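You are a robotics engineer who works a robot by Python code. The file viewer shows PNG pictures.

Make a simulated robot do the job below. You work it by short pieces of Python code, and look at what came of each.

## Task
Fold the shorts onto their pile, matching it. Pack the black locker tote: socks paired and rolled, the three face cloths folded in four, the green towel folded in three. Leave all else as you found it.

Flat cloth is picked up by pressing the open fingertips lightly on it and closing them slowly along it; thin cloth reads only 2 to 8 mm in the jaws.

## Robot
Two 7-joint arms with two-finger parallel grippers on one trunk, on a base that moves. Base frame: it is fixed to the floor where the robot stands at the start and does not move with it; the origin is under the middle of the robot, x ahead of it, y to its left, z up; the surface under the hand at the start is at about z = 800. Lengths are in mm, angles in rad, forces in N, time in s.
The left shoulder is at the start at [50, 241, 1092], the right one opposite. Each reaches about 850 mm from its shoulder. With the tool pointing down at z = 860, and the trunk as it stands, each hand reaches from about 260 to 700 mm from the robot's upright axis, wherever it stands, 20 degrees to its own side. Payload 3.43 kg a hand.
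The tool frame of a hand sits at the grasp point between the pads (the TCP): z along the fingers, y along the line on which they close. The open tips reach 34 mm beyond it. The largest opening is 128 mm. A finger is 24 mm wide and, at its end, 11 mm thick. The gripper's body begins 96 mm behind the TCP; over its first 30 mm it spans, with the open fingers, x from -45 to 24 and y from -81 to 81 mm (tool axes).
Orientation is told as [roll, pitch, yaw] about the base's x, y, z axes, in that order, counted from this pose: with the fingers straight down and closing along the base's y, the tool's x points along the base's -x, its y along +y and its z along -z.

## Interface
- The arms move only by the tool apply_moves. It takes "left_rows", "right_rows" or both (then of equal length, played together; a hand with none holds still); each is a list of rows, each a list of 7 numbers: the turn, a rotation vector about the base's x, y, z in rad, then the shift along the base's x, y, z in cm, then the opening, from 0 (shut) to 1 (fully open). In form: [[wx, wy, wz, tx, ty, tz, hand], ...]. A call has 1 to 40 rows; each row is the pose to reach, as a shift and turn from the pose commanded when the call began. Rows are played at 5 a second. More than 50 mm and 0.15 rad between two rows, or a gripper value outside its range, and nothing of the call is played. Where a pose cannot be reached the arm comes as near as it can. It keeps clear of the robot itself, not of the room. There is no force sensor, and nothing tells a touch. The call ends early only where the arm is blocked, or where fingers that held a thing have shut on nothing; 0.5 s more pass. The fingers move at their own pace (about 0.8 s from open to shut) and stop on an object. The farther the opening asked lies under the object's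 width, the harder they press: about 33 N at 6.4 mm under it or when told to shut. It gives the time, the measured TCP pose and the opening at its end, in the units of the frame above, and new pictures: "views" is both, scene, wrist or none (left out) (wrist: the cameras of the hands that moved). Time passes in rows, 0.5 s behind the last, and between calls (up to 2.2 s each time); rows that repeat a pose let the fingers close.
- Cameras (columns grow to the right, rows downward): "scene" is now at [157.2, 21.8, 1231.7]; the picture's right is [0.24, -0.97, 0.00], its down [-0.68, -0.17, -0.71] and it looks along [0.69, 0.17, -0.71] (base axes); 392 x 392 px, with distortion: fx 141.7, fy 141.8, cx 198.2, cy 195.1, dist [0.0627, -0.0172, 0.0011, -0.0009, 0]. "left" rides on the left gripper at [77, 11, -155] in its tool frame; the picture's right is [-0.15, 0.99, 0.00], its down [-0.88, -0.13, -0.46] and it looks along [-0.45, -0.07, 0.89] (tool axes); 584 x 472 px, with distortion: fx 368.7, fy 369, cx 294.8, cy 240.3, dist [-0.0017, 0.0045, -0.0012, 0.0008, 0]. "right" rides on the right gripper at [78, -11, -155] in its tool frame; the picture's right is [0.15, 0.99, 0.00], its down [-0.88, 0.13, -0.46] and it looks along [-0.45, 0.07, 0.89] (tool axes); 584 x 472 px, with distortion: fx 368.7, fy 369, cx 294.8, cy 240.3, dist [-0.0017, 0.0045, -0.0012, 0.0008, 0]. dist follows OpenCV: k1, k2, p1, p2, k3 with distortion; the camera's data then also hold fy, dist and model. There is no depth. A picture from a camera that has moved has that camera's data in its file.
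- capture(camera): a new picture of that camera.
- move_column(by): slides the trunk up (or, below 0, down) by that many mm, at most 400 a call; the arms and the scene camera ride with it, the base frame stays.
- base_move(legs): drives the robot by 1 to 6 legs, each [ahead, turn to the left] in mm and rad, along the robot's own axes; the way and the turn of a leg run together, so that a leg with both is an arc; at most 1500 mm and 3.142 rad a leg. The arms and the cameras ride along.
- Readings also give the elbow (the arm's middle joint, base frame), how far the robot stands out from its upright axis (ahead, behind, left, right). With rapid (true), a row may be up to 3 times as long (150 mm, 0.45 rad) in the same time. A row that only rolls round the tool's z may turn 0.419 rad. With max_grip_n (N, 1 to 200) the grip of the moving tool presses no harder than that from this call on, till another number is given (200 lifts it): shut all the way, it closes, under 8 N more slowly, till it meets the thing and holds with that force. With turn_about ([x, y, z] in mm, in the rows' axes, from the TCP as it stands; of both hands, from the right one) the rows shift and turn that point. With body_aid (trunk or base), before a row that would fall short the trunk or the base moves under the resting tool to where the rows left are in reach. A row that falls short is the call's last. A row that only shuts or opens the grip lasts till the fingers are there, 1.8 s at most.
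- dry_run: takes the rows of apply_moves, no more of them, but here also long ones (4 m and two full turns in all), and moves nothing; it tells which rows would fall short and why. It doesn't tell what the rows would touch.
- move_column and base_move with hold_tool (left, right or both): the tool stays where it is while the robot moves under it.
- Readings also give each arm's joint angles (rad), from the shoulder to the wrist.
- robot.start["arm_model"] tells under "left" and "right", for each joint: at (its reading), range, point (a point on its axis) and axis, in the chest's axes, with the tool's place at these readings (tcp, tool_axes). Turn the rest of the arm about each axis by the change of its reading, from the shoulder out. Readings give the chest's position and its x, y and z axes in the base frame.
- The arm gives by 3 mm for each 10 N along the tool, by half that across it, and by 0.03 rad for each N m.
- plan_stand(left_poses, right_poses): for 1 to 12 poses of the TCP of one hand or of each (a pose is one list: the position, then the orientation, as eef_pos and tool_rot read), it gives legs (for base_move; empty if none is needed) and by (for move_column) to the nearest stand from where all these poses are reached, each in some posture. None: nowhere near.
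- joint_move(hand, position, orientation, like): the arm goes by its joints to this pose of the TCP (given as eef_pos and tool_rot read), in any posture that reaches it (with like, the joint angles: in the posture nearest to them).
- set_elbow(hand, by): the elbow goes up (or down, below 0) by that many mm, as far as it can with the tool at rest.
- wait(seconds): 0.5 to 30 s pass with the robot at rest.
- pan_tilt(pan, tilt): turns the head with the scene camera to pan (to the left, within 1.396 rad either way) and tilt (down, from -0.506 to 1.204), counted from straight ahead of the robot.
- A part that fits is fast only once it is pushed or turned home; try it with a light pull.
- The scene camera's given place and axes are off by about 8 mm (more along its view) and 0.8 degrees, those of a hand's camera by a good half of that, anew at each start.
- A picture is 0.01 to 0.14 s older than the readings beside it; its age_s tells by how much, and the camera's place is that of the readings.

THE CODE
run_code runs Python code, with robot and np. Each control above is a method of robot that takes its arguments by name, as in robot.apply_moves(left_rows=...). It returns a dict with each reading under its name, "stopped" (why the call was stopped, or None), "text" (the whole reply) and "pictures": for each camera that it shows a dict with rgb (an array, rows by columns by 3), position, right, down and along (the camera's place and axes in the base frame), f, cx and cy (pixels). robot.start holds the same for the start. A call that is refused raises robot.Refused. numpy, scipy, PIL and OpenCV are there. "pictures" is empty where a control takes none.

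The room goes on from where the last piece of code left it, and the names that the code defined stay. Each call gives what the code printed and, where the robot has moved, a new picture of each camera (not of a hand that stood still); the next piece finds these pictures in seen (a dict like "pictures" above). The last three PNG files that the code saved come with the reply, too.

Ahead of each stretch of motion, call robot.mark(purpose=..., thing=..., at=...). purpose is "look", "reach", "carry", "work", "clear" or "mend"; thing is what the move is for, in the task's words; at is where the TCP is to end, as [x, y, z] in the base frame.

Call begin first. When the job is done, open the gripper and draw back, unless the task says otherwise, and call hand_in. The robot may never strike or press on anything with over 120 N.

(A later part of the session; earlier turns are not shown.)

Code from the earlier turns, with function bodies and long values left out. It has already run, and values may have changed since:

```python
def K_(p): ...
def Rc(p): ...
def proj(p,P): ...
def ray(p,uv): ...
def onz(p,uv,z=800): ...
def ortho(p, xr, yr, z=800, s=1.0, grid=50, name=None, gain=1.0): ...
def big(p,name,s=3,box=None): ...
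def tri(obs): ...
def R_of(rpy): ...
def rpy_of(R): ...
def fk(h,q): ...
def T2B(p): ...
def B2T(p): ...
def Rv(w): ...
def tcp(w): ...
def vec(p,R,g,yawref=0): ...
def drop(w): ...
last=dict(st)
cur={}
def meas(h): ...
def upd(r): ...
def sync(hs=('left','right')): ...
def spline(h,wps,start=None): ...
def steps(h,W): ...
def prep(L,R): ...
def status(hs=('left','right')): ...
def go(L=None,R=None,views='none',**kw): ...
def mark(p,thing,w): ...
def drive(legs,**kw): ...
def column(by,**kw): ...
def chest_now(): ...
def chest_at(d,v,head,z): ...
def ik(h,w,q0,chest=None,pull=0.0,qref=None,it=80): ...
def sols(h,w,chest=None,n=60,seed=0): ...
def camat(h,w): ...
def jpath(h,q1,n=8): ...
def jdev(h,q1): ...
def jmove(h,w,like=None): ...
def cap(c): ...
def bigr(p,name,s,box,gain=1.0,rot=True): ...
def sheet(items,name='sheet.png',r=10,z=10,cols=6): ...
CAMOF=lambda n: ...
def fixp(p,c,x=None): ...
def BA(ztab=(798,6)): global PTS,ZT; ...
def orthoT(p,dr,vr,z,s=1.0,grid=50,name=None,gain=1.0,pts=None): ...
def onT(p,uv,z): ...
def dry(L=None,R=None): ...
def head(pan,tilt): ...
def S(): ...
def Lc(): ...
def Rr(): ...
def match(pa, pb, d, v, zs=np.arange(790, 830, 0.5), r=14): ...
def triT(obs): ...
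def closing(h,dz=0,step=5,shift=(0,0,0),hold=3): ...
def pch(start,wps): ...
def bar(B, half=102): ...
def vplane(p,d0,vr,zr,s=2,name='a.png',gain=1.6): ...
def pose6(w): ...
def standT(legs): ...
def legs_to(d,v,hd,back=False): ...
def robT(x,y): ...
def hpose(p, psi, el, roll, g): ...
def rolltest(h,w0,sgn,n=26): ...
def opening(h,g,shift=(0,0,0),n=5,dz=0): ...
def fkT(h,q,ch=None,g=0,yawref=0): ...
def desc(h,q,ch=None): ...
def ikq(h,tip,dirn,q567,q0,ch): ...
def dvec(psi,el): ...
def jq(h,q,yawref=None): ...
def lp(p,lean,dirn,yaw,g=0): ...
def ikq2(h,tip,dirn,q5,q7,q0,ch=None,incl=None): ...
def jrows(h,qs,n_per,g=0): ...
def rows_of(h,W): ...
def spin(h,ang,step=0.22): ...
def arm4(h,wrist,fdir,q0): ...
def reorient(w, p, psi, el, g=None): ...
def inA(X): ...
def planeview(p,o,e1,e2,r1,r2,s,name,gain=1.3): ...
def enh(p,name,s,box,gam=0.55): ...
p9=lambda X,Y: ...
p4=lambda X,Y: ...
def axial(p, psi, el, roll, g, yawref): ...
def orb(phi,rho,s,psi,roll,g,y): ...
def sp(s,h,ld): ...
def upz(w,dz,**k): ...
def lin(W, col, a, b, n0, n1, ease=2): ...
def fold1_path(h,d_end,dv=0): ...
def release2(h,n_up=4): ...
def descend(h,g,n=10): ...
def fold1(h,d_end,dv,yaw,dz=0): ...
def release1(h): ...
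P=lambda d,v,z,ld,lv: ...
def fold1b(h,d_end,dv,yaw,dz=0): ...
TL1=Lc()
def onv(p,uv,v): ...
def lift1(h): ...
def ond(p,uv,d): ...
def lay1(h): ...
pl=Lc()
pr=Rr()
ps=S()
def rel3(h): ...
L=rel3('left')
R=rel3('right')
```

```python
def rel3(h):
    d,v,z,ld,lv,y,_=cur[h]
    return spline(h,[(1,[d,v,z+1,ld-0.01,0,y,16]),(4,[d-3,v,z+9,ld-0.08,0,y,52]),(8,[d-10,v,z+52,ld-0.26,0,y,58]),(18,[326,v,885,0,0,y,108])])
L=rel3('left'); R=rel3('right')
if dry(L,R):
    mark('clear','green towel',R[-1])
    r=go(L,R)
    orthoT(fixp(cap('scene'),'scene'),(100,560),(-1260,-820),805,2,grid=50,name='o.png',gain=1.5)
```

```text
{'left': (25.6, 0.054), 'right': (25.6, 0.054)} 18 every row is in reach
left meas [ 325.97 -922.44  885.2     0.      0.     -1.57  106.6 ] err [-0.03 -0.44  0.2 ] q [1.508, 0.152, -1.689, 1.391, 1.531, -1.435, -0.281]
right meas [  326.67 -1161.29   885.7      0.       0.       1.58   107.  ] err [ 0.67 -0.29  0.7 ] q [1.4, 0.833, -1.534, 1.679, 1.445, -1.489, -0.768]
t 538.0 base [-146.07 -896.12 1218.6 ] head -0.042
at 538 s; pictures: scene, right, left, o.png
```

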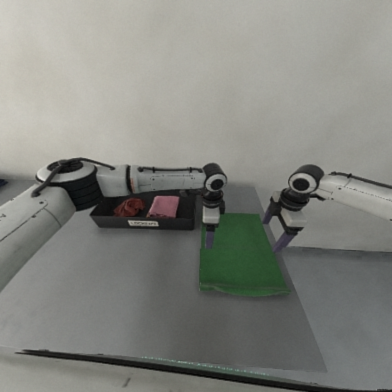

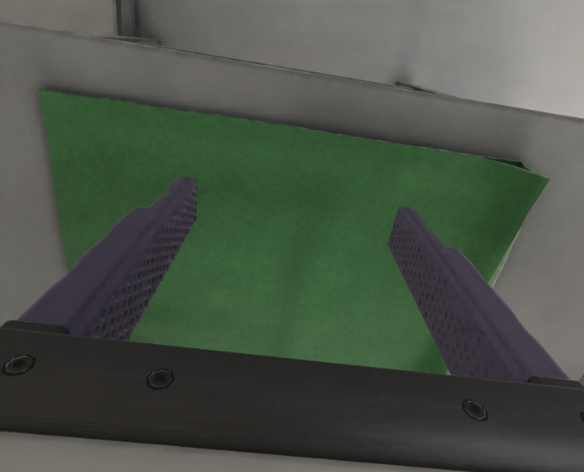

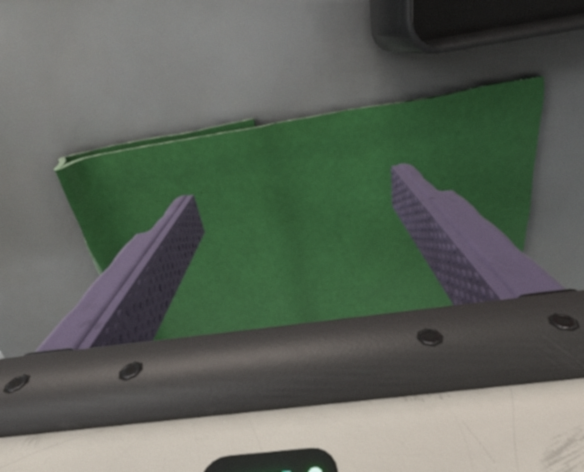

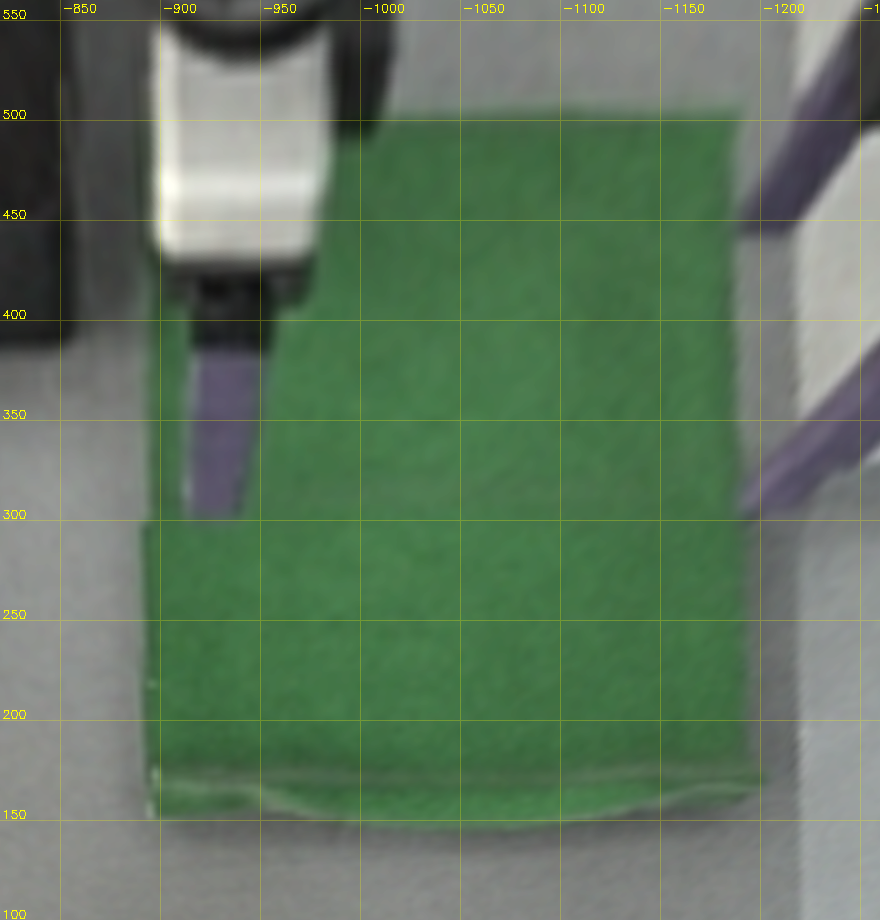

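```python
pl=Lc(); pr=Rr(); ps=S()
print('A edge L',onT(pl,(256,119),802.5),'far L',onT(pl,(542,76),803),'far R',onT(pr,(39,89),803),'loop L',onT(pl,(58,159),808),'loop R',onT(pr,(522,163),806))
orthoT(pr,(130,530),(-1220,-960),806,2.2,grid=20,name='o.png',gain=2.2)
orthoT(pl,(130,530),(-1100,-860),806,2.2,grid=20,name='o1.png',gain=2.2)
enh(ps,'s.png',9,(190,265,300,310),0.7)
```

```text
A edge L [[ 304.3  -888.49  802.5 ]] far L [[ 500.31 -889.34  803.  ]] far R [[  504.37 -1189.3    803.  ]] loop L [[ 156.27 -894.34  808.  ]] loop R [[  163.68 -1191.2    806.  ]]
at 538 s; pictures: o.png, o1.png, s.png
```

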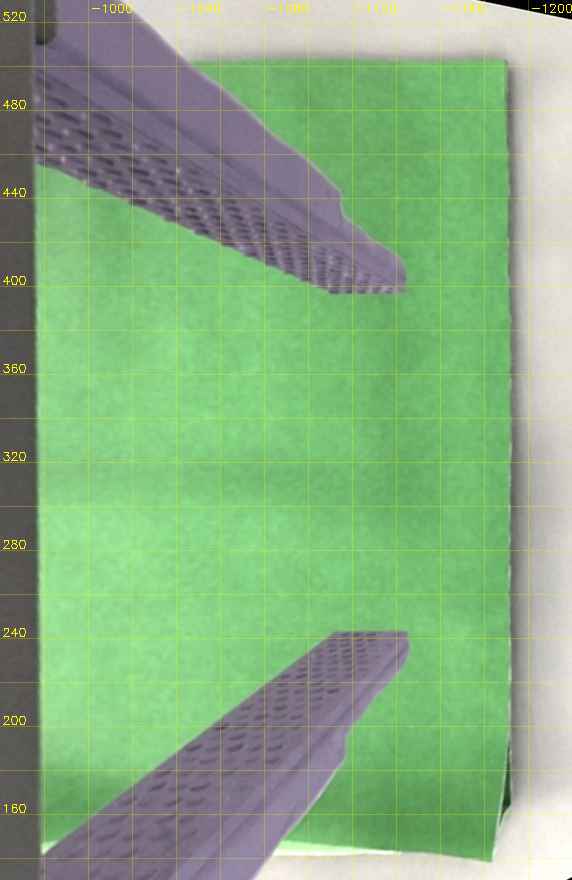

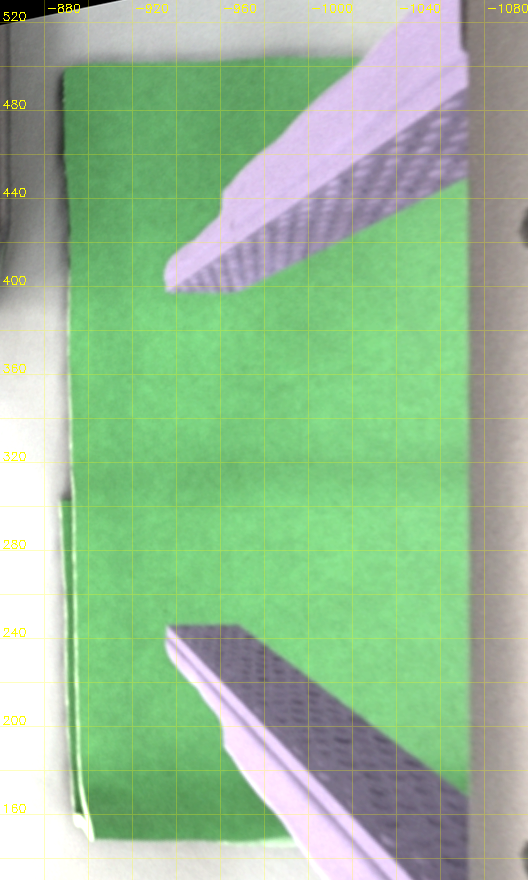

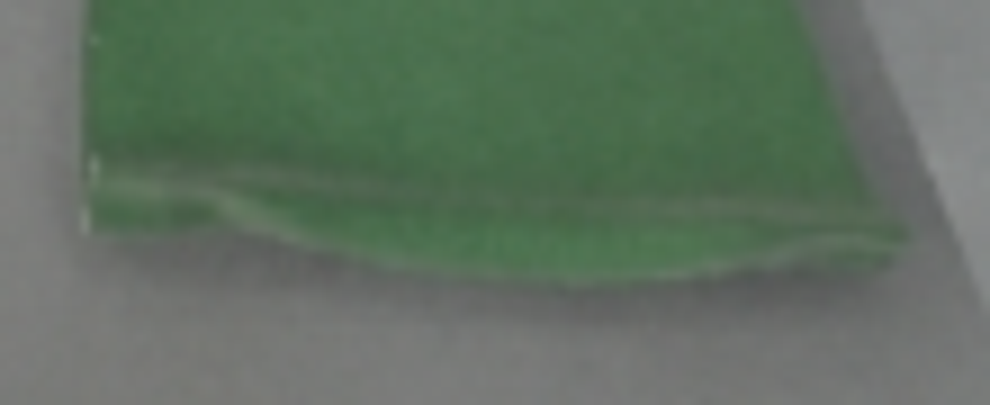

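```python
orthoT(TL1,(380,740),(-880,-400),803,2,grid=20,name='o.png',gain=3)
orthoT(ps,(360,780),(-900,-370),803,1.8,grid=50,name='o1.png',gain=3.5)
orthoT(ps,(360,780),(-900,-370),886,1.8,grid=50,name='o0.png',gain=3.5)
```

```text
at 538 s; pictures: o.png, o1.png, o0.png
```

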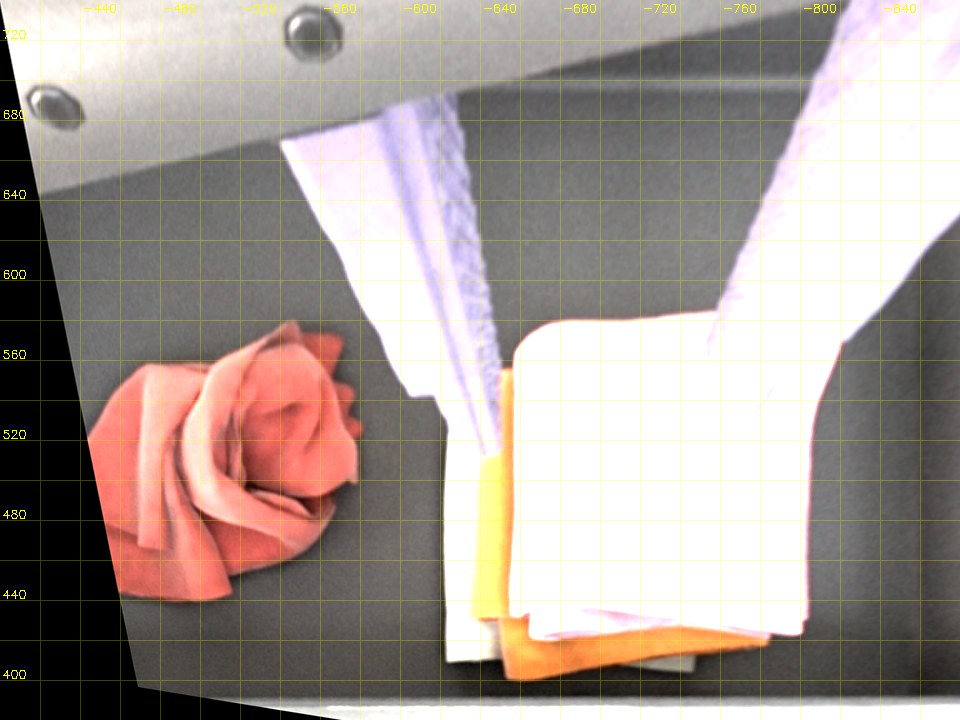

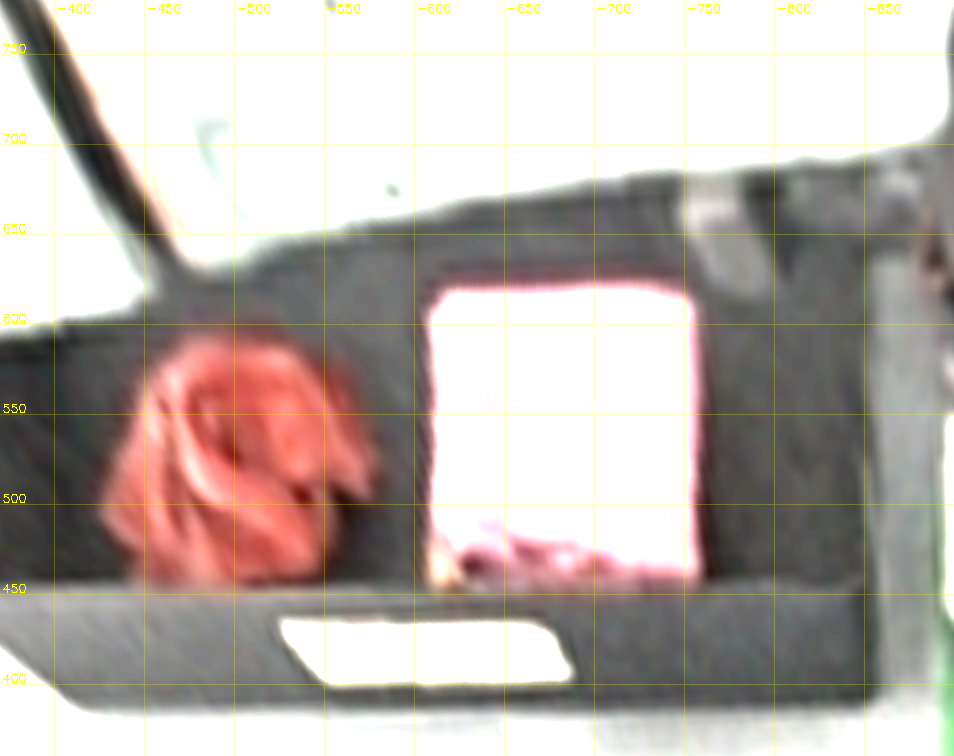

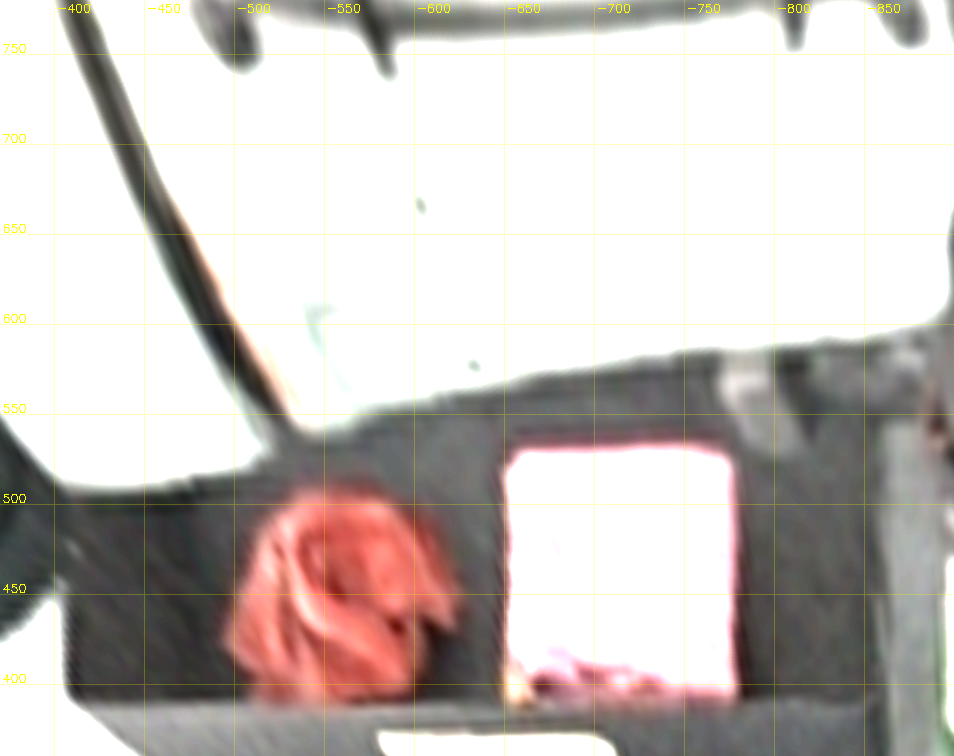

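```python
for hd in [0.10,0.15,0.2]:
    ch=chest_at(-146,-896,hd,1147)
    out=[]
    for d,z,ld in [(668,1040,1.05),(672,945,1.0),(672,945,1.1),(620,915,0.85),(570,850,0.62),(588,823,0.6)]:
        row=[]
        for h,v,y in [('left',-575,-1.571),('right',-814,1.571)]:
            q0=np.array(last[h+'_joint angles'])
            q,e,a,el=ik(h,np.array([d,v,z,ld,0,y,0]),q0,ch,qref=q0)
            row.append((round(float(e),1),round(float(q[3]),2)))
        out.append(row)
    print(hd,out)
```

```text
0.1 [[(0.0, 0.96), (0.0, 0.55)], [(0.0, 0.84), (0.0, 0.3)], [(0.0, 0.94), (0.0, 0.51)], [(0.0, 1.07), (0.0, 0.71)], [(0.0, 1.08), (0.0, 0.72)], [(0.0, 0.87), (0.0, 0.37)]]
0.15 [[(0.0, 0.85), (0.0, 0.71)], [(0.0, 0.72), (0.0, 0.56)], [(0.0, 0.83), (0.0, 0.68)], [(0.0, 0.98), (0.0, 0.84)], [(0.0, 0.99), (0.0, 0.84)], [(0.0, 0.75), (0.0, 0.59)]]
0.2 [[(0.0, 0.73), (0.0, 0.84)], [(0.0, 0.57), (0.0, 0.72)], [(0.0, 0.7), (0.0, 0.81)], [(0.0, 0.88), (0.0, 0.94)], [(0.0, 0.89), (0.0, 0.95)], [(0.0, 0.61), (0.0, 0.74)]]
at 538 s; pictures: none, as the robot has not moved
```

```python
gl=np.array([323,-922,802.9,-0.035,0,-1.571,96]); gr=np.array([324.5,-1161,802.9,-0.035,0,1.571,96])
mark('reach','green towel',gr)
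r=column(-58)
sync()
L=spline('left',[(3,upz(gl,9)),(6,gl)]); R=spline('right',[(3,upz(gr,9)),(6,gr)])
if dry(L,R): r=go(L,R)
```

```text
left meas [ 326.06 -922.2   827.1     0.      0.     -1.57  106.6 ] err [0. 0. 0.] q [1.508, 0.154, -1.691, 1.395, 1.529, -1.433, -0.279]
right meas [  326.53 -1160.88   827.4      0.       0.       1.57   107.  ] err [0. 0. 0.] q [1.414, 0.833, -1.557, 1.681, 1.452, -1.477, -0.764]
t 539.3 base [-146.07 -896.12 1160.9 ] head -0.042
{'left': (6.5, 0.019), 'right': (6.6, 0.019)} 6 every row is in reach
left meas [ 322.68 -922.02  805.12   -0.04   -0.     -1.57   95.5 ] err [-0.32 -0.02  2.22] q [1.461, 0.14, -1.696, 1.34, 1.532, -1.419, -0.319]
right meas [  324.56 -1161.11   805.32    -0.04    -0.       1.57    95.5 ] err [ 0.06 -0.11  2.42] q [1.375, 0.799, -1.567, 1.616, 1.456, -1.468, -0.792]
t 540.8 base [-146.76 -896.07 1161.1 ] head -0.042
at 541 s; pictures: scene, right, left
```

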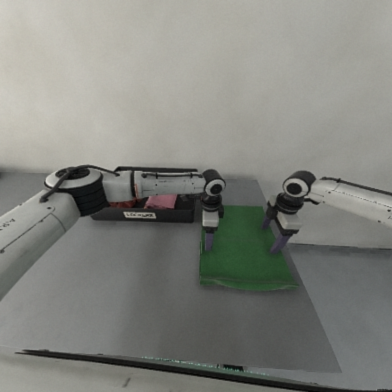

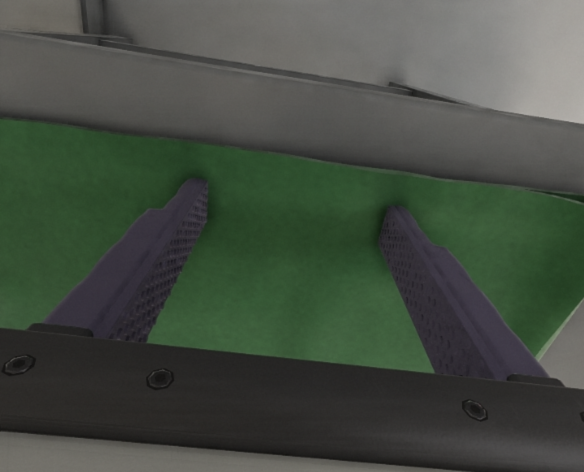

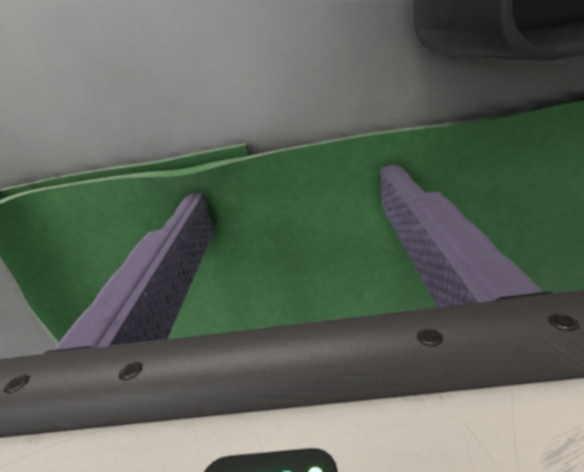

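```python
L=closing('left',dz=0,step=7,shift=(44,0,0)); R=closing('right',dz=0,step=7,shift=(44,0,0))
for W in (L,R): W[:,3]=-0.035-0.035*(1-W[:,6]/96)
if dry(L,R):
    mark('work','green towel',R[-1])
    r=go(L,R)
    enh(fixp(cap('left'),'left'),'l.png',4,(180,100,420,280),0.7); enh(fixp(cap('right'),'right'),'r.png',4,(180,100,420,280),0.7)
```

```text
{'left': (5.6, 0.004), 'right': (5.6, 0.004)} 16 every row is in reach
left meas [ 366.31 -922.15  805.     -0.08    0.     -1.57   13.  ] err [-0.69 -0.15  2.1 ] q [1.442, 0.045, -1.662, 1.037, 1.574, -1.463, -0.531]
right meas [  367.61 -1160.92   805.11    -0.08     0.       1.57    10.8 ] err [-0.89  0.08  2.21] q [1.382, 0.656, -1.548, 1.333, 1.496, -1.511, -0.934]
t 544.2 base [-147.06 -895.94 1160.9 ] head -0.042
at 544 s; pictures: scene, right, left, l.png, r.png
```

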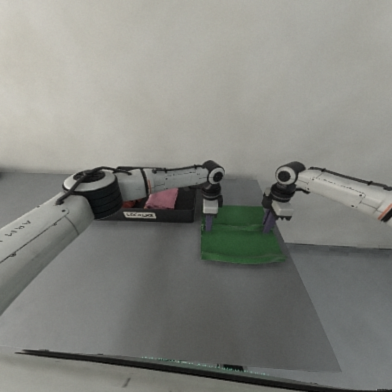

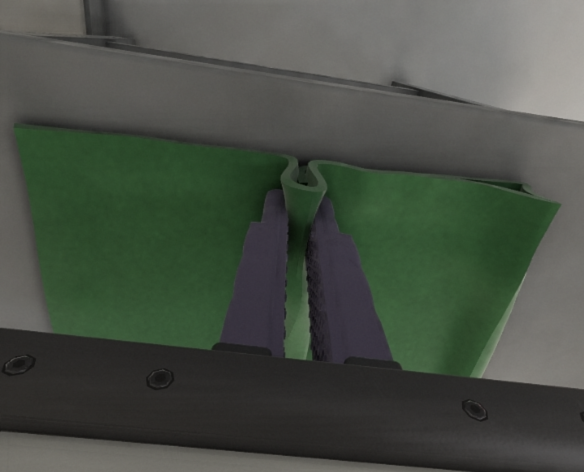

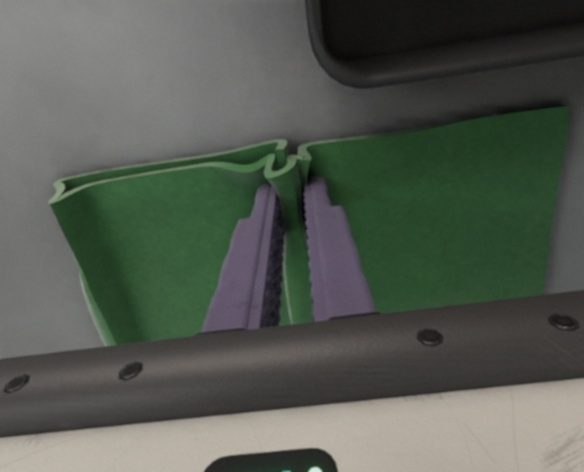

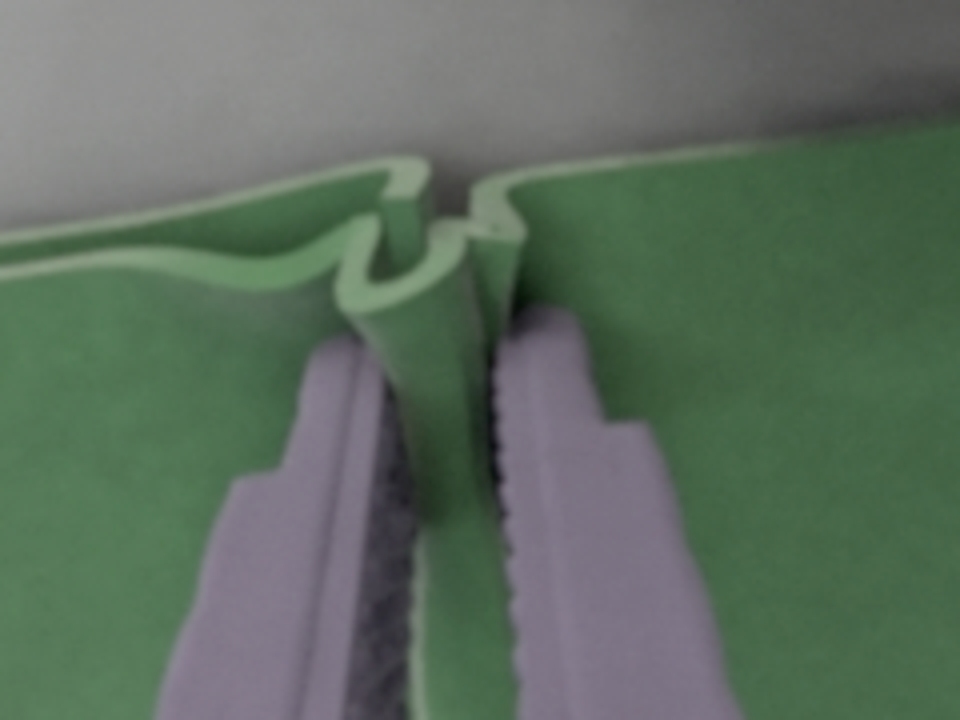

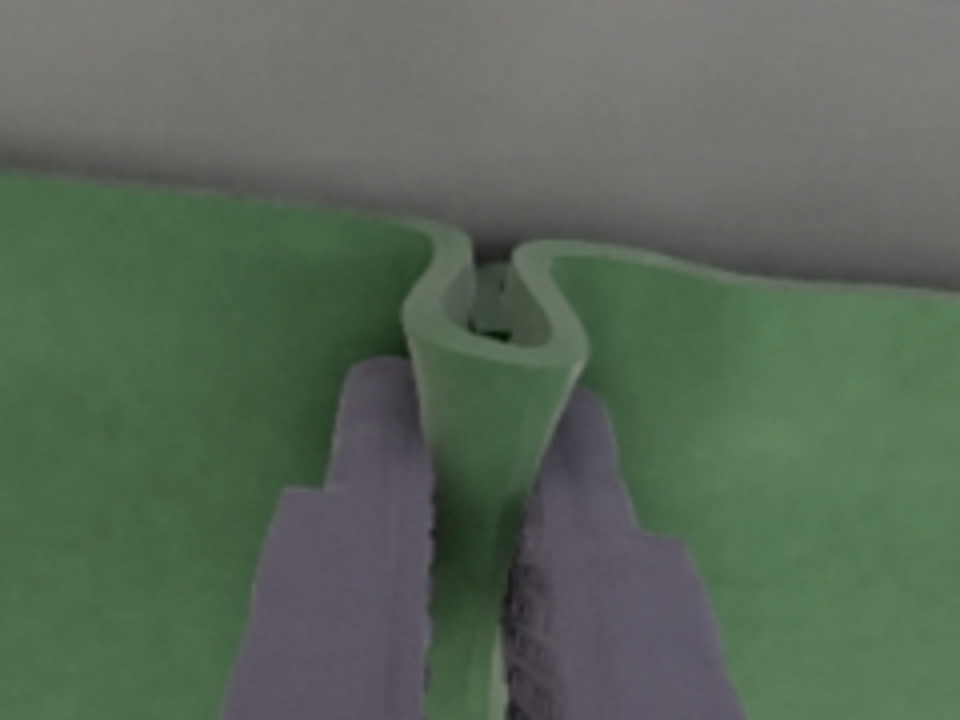

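```python
def rotT(w,a,c=np.array([-146.1,-896.1])):
    w=np.array(w,float); M=np.array([[np.cos(a),-np.sin(a)],[np.sin(a),np.cos(a)]])
    w[:2]=c+M@(w[:2]-c); w[3:5]=M@w[3:5]; w[5]+=a; return w
turn=0.21
eL=rotT([500,-575,1062,0.55,0,-1.571,0],-turn); eR=rotT([500,-814.5,1062,0.55,0,1.571,0],-turn); print(eL,eR)
wl=cur['left']; wr=cur['right']
L=spline('left',[(4,[367,-922,850,-0.04,0,-1.571,0]),(11,[375,-921.7,1010,0.1,0,-1.571,0]),(15,[420,-870,1058,0.25,-0.03,-1.63,0]),(22,eL)])
R=spline('right',[(4,[368,-1161,850,-0.04,0,1.571,0]),(11,[376,-1161.2,1010,0.1,0,1.571,0]),(15,[406,-1109,1058,0.25,-0.03,1.512,0]),(22,eR)])
print(np.linalg.norm(L[:,:3]-R[:,:3],axis=1))
if dry(L,R):
    mark('carry','green towel',R[-1])
    r=go(L,R)
    enh(fixp(cap('scene'),'scene'),'s.png',6,(130,90,290,230),0.7)
```

```text
[ 552.74 -716.74 1062.      0.54   -0.11   -1.78    0.  ] [ 502.82 -950.98 1062.      0.54   -0.11    1.36    0.  ]
[239.   239.   239.   239.   239.02 239.06 239.13 239.21 239.31 239.41 239.5  239.52 239.47 239.42 239.41 239.31 239.15 239.07 239.12 239.26 239.43 239.5 ]
{'left': (38.0, 0.063), 'right': (35.0, 0.063)} 22 every row is in reach
left meas [ 552.81 -716.16 1061.28    0.54   -0.11   -1.78   11.8 ] err [ 0.07  0.58 -0.72] q [1.78, 0.595, -1.491, 1.248, 1.41, -1.33, -1.065]
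right meas [ 503.17 -950.83 1061.54    0.53   -0.11    1.36   10.8 ] err [ 0.35  0.15 -0.46] q [1.806, 0.099, -1.499, 1.136, 1.236, -1.552, -0.387]
t 549.2 base [-145.97 -896.23 1160.9 ] head -0.042
at 549 s; pictures: scene, right, left, s.png
```

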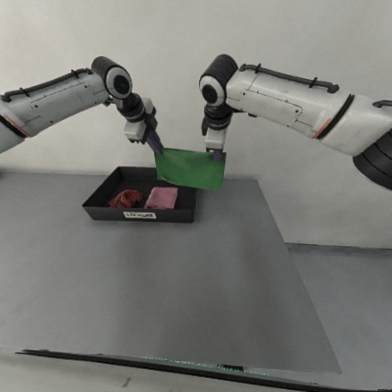

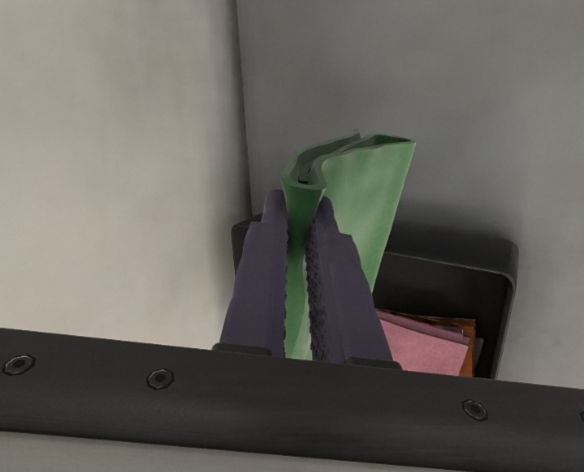

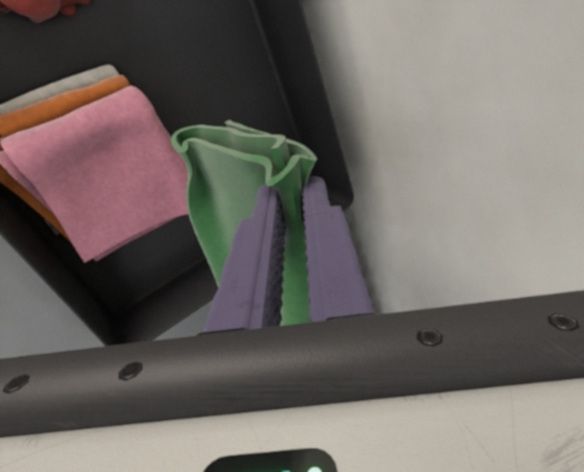

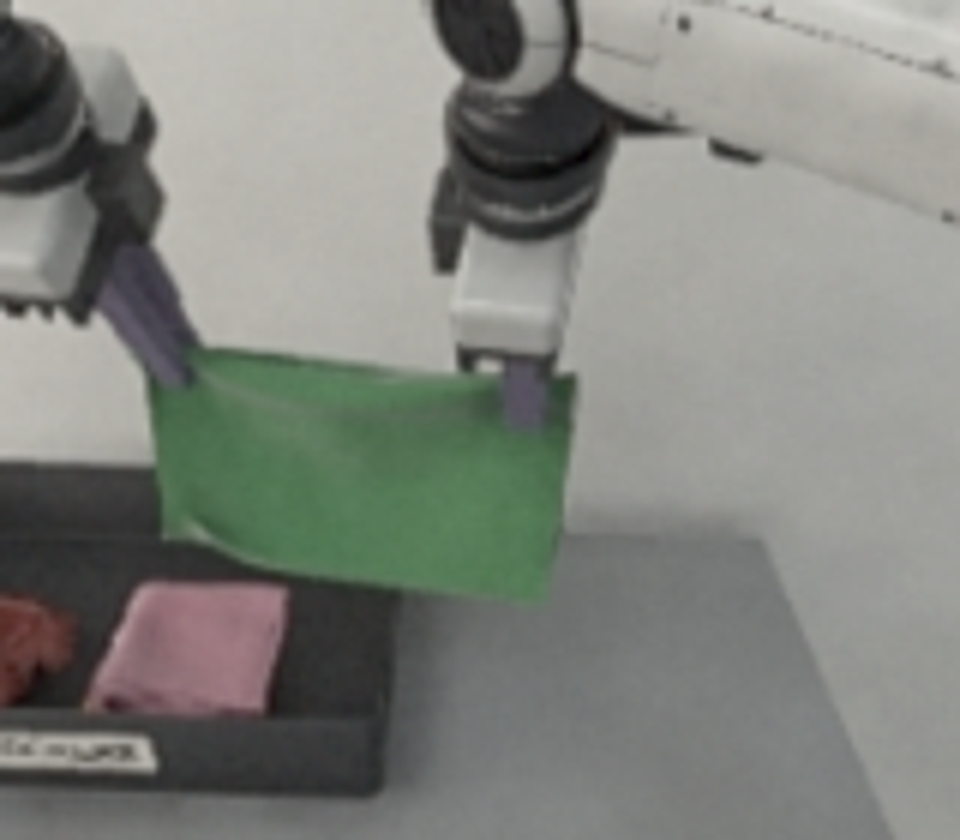

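```python
pl=Lc(); pr=Rr(); ps=S()
enh(pl,'l.png',5.5,(160,100,340,250),0.7); enh(pr,'r.png',5.5,(260,110,440,260),0.7)
print('R U bottom',triT([(ps,(130+545/6,90+603/6)),(pr,(415,142))]))
print('L U bottom',triT([(ps,(130+163/6,90+540/6)),(pl,(175,137))]))
```

```text
R U bottom (array([ 475.73, -973.38,  919.2 ]), [array([-0.1, -0. ]), array([ 0.3, -0.7])])
L U bottom (array([ 535.32, -683.4 ,  921.7 ]), [array([ 0.5, -0.3]), array([-3.2, -1.9])])
at 549 s; pictures: l.png, r.png
```

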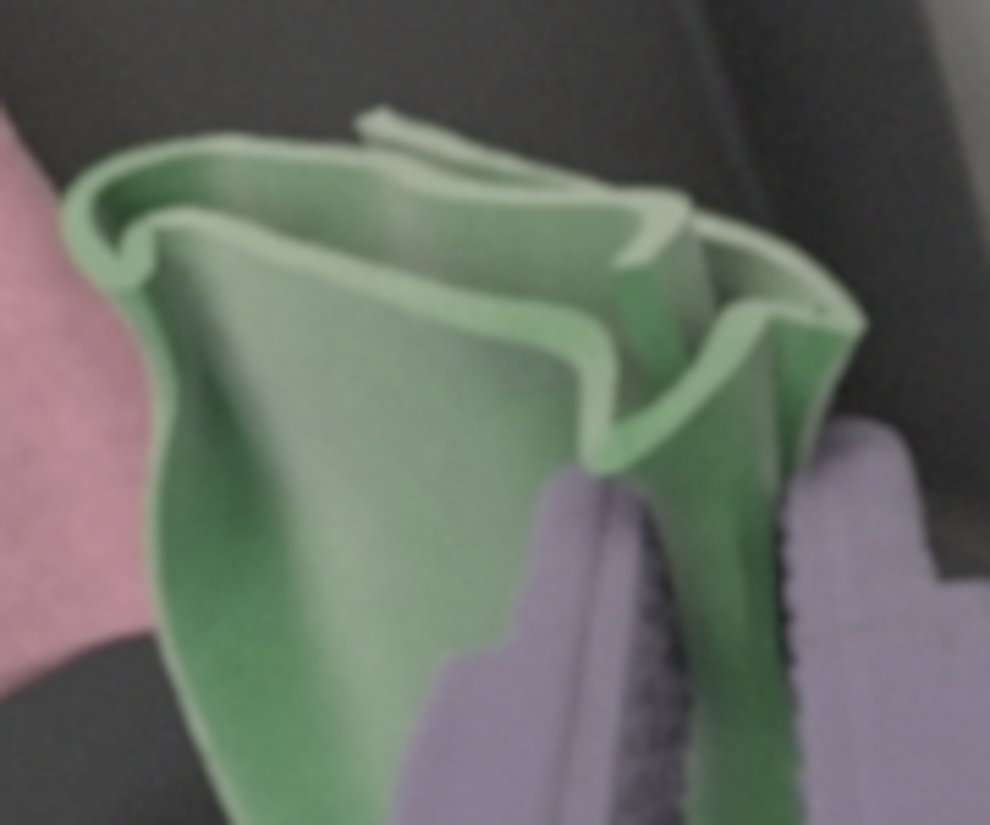

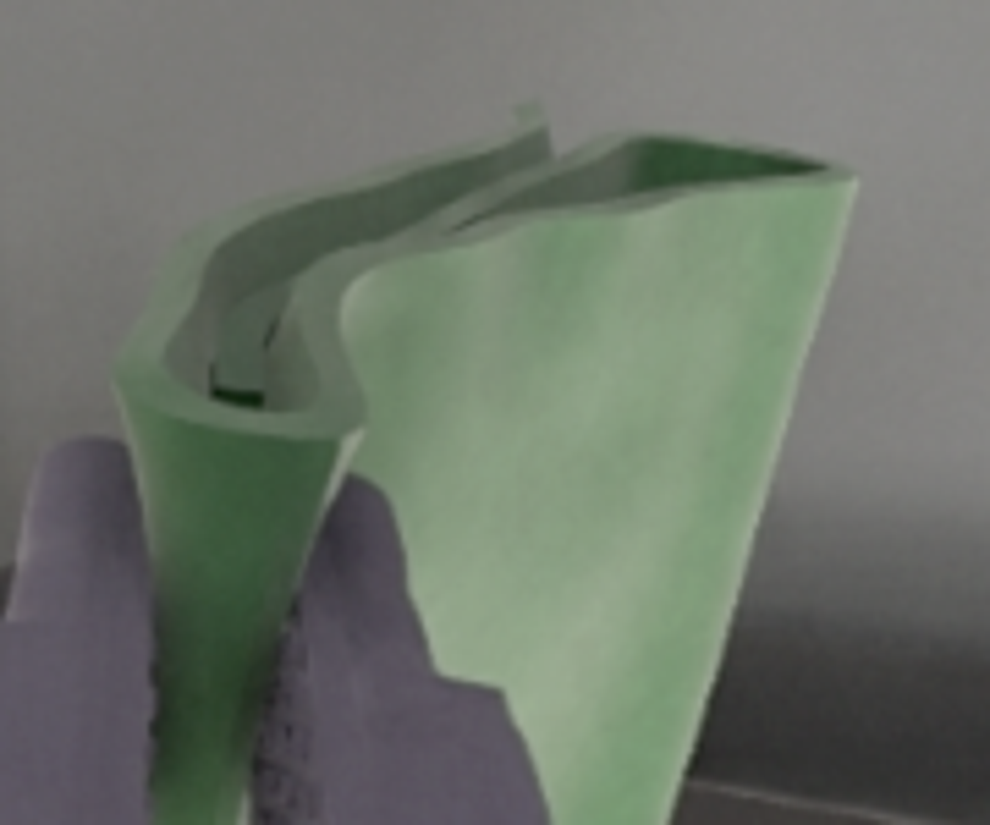

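```python
mark('carry','green towel',[500,-814,1062,0.55,0,1.571,0])
r=drive([[0,0.21]])
ps=fixp(cap('scene'),'scene'); enh(ps,'s.png',6,(120,90,280,230),0.7)
```

```text
left meas [ 499.37 -575.46 1061.08    0.55   -0.     -1.57   11.8 ] err [0. 0. 0.] q [1.778, 0.593, -1.491, 1.248, 1.41, -1.33, -1.063]
right meas [ 499.05 -815.33 1061.54    0.55    0.      1.57   10.8 ] err [0. 0. 0.] q [1.805, 0.103, -1.499, 1.141, 1.236, -1.552, -0.386]
t 551.2 base [-146.86 -895.96 1160.9 ] head 0.167
at 552 s; pictures: scene, right, left, s.png
```

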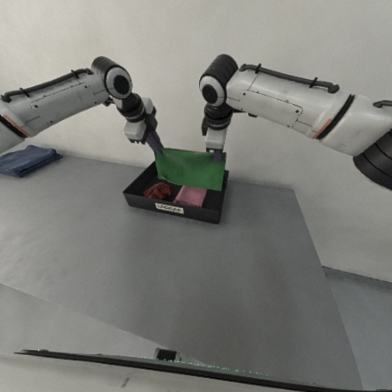

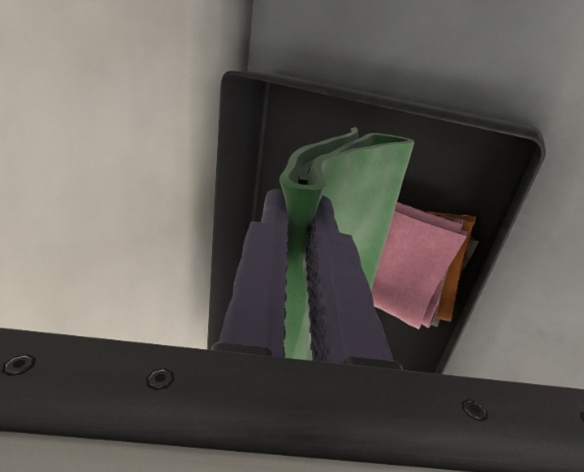

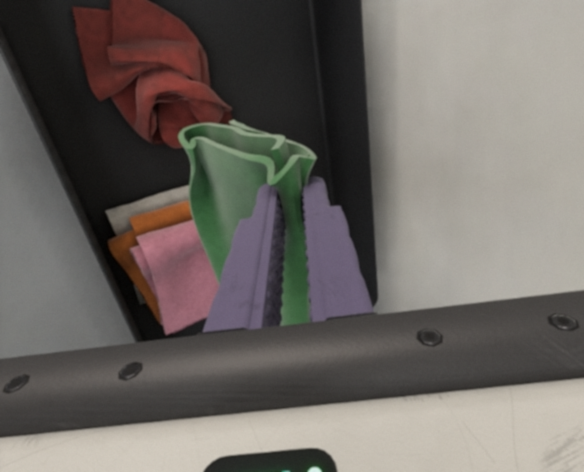

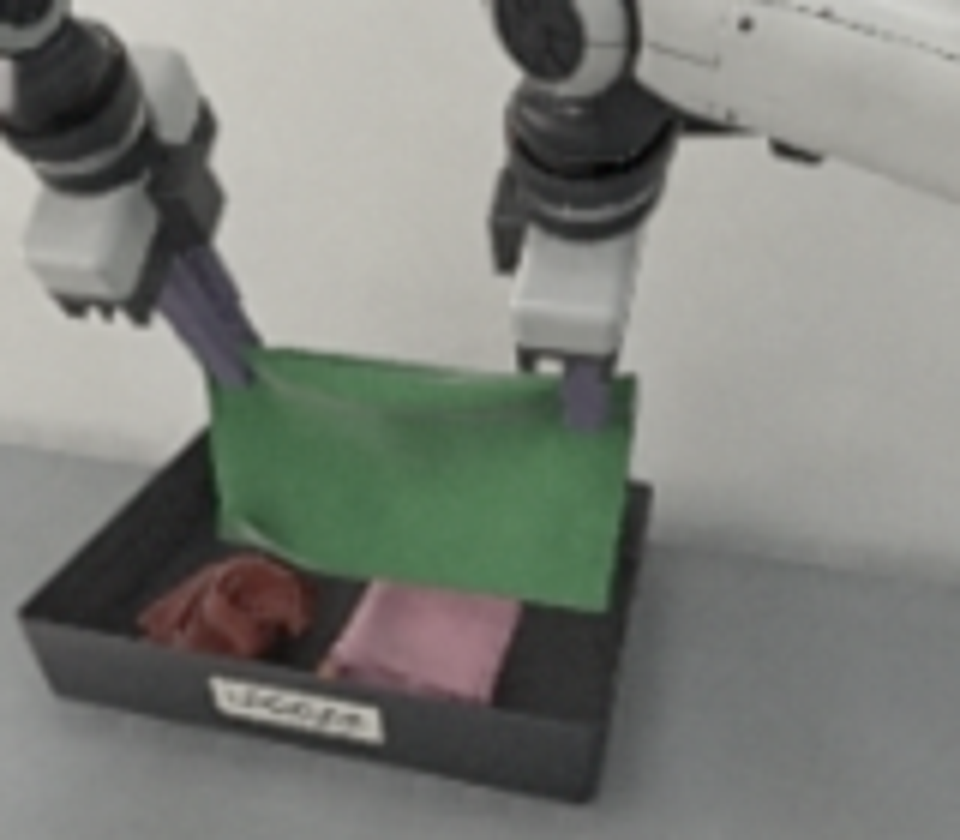

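```python
pl=fixp(cap('left'),'left'); pr=fixp(cap('right'),'right'); ps=fixp(cap('scene'),'scene')
enh(pr,'r.png',3,(200,50,560,350),0.55)
def onzT(p,uv,z): return onT(p,uv,z)[0]
print('C corner',onzT(pr,(355,129),920),'U',onzT(pr,(413,141),920),onzT(pr,(372,136),925),'top',onzT(pr,(300,180),1085))
print('L: C corner',onzT(pl,(233,122),920),'U',onzT(pl,(181,133),922))
orthoT(pr,(380,730),(-890,-560),886,2.6,grid=20,name='o.png',gain=2.5)
orthoT(pr,(380,730),(-890,-560),803,2.6,grid=20,name='o1.png',gain=3)
```

```text
C corner [ 528.43 -841.11  920.  ] U [ 478.62 -842.98  920.  ] [ 510.79 -839.87  925.  ] top [ 486.99 -842.11 1085.  ]
L: C corner [ 528.94 -548.62  920.  ] U [ 483.06 -547.15  922.  ]
at 554 s; pictures: r.png, o.png, o1.png
```

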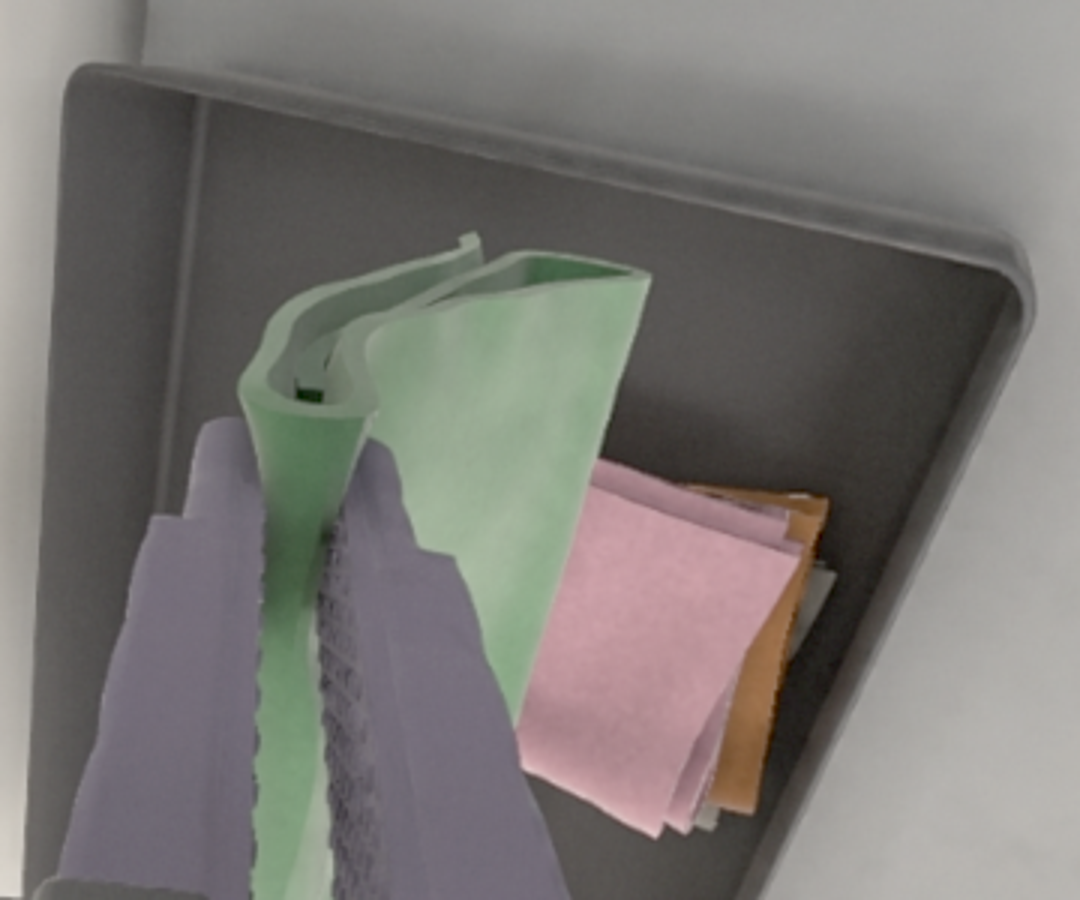

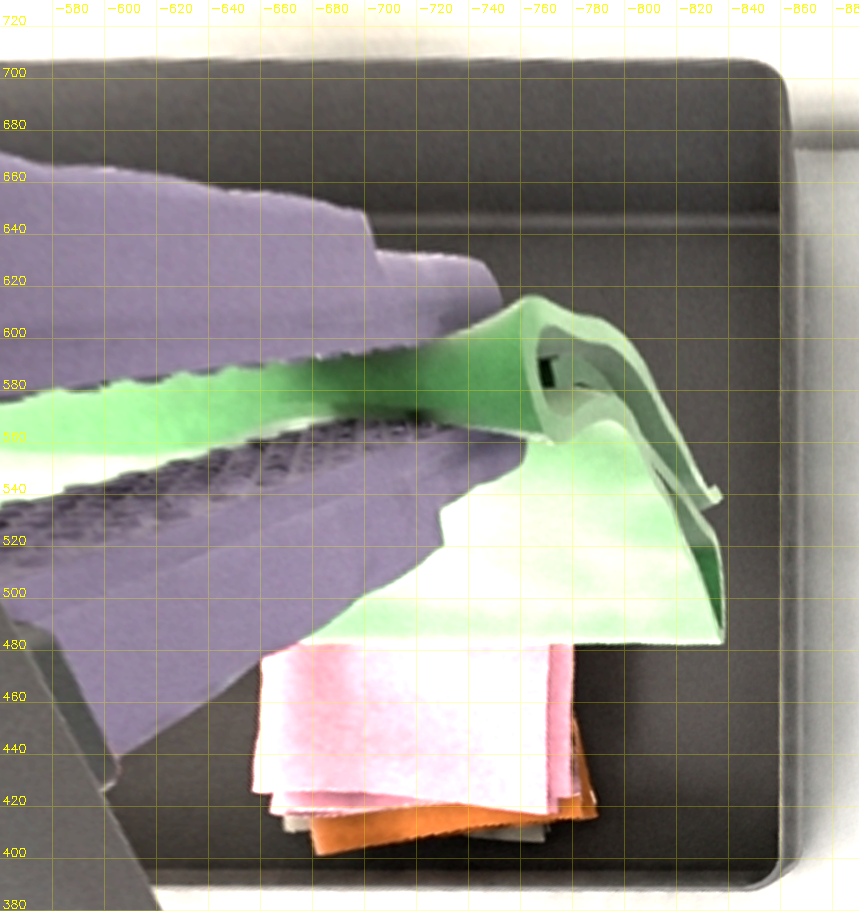

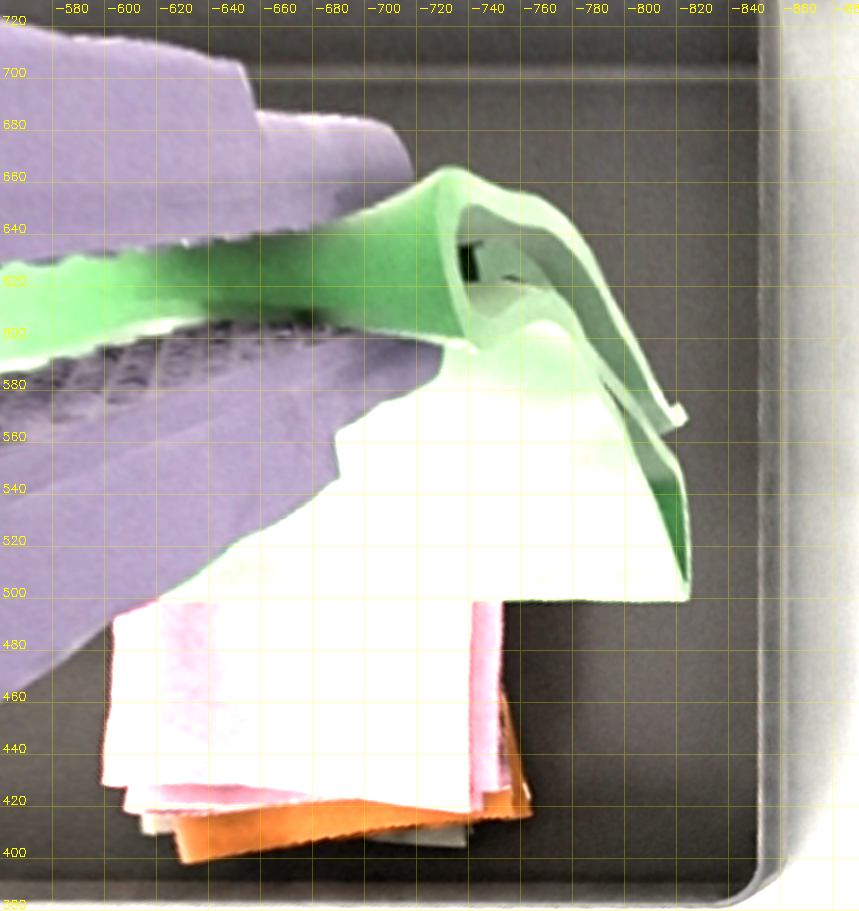

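```python
sync()
def tp_(h):
    v=-580 if h=='left' else -819.5; y=-1.571 if h=='left' else 1.571
    P=lambda d,z,ld:[d,v,z,ld,0,y,0]
    return spline(h,[(6,P(625,1040,0.85)),(9,P(654,1000,0.97)),(13,P(676,950,1.04)),(15,P(668,935,1.02)),(18,P(636,917,0.92)),(21,P(614,892,0.82)),(24,P(603,862,0.74))])
L=tp_('left'); R=tp_('right')
if dry(L,R):
    mark('carry','green towel',R[-1])
    r=go(L,R)
    enh(fixp(cap('left'),'left'),'l.png',3,(150,40,500,300),0.6); enh(fixp(cap('right'),'right'),'r.png',3,(90,40,440,300),0.6); enh(fixp(cap('scene'),'scene'),'s.png',8,(115,140,235,230),0.6)
```

```text
{'left': (27.4, 0.067), 'right': (27.4, 0.067)} 24 every row is in reach
left meas [ 602.6  -580.35  861.49    0.74    0.     -1.57   10.2 ] err [-0.4  -0.35 -0.51] q [1.381, 0.379, -1.538, 0.859, 1.138, -0.738, -1.089]
right meas [ 602.88 -819.76  861.69    0.74    0.      1.57   10.8 ] err [-0.12 -0.26 -0.31] q [1.438, 0.0, -1.707, 0.813, 0.859, -1.04, -0.321]
t 559.4 base [-146.87 -896.16 1161.5 ] head 0.167
at 559 s; pictures: scene, right, left, l.png, r.png, s.png
```

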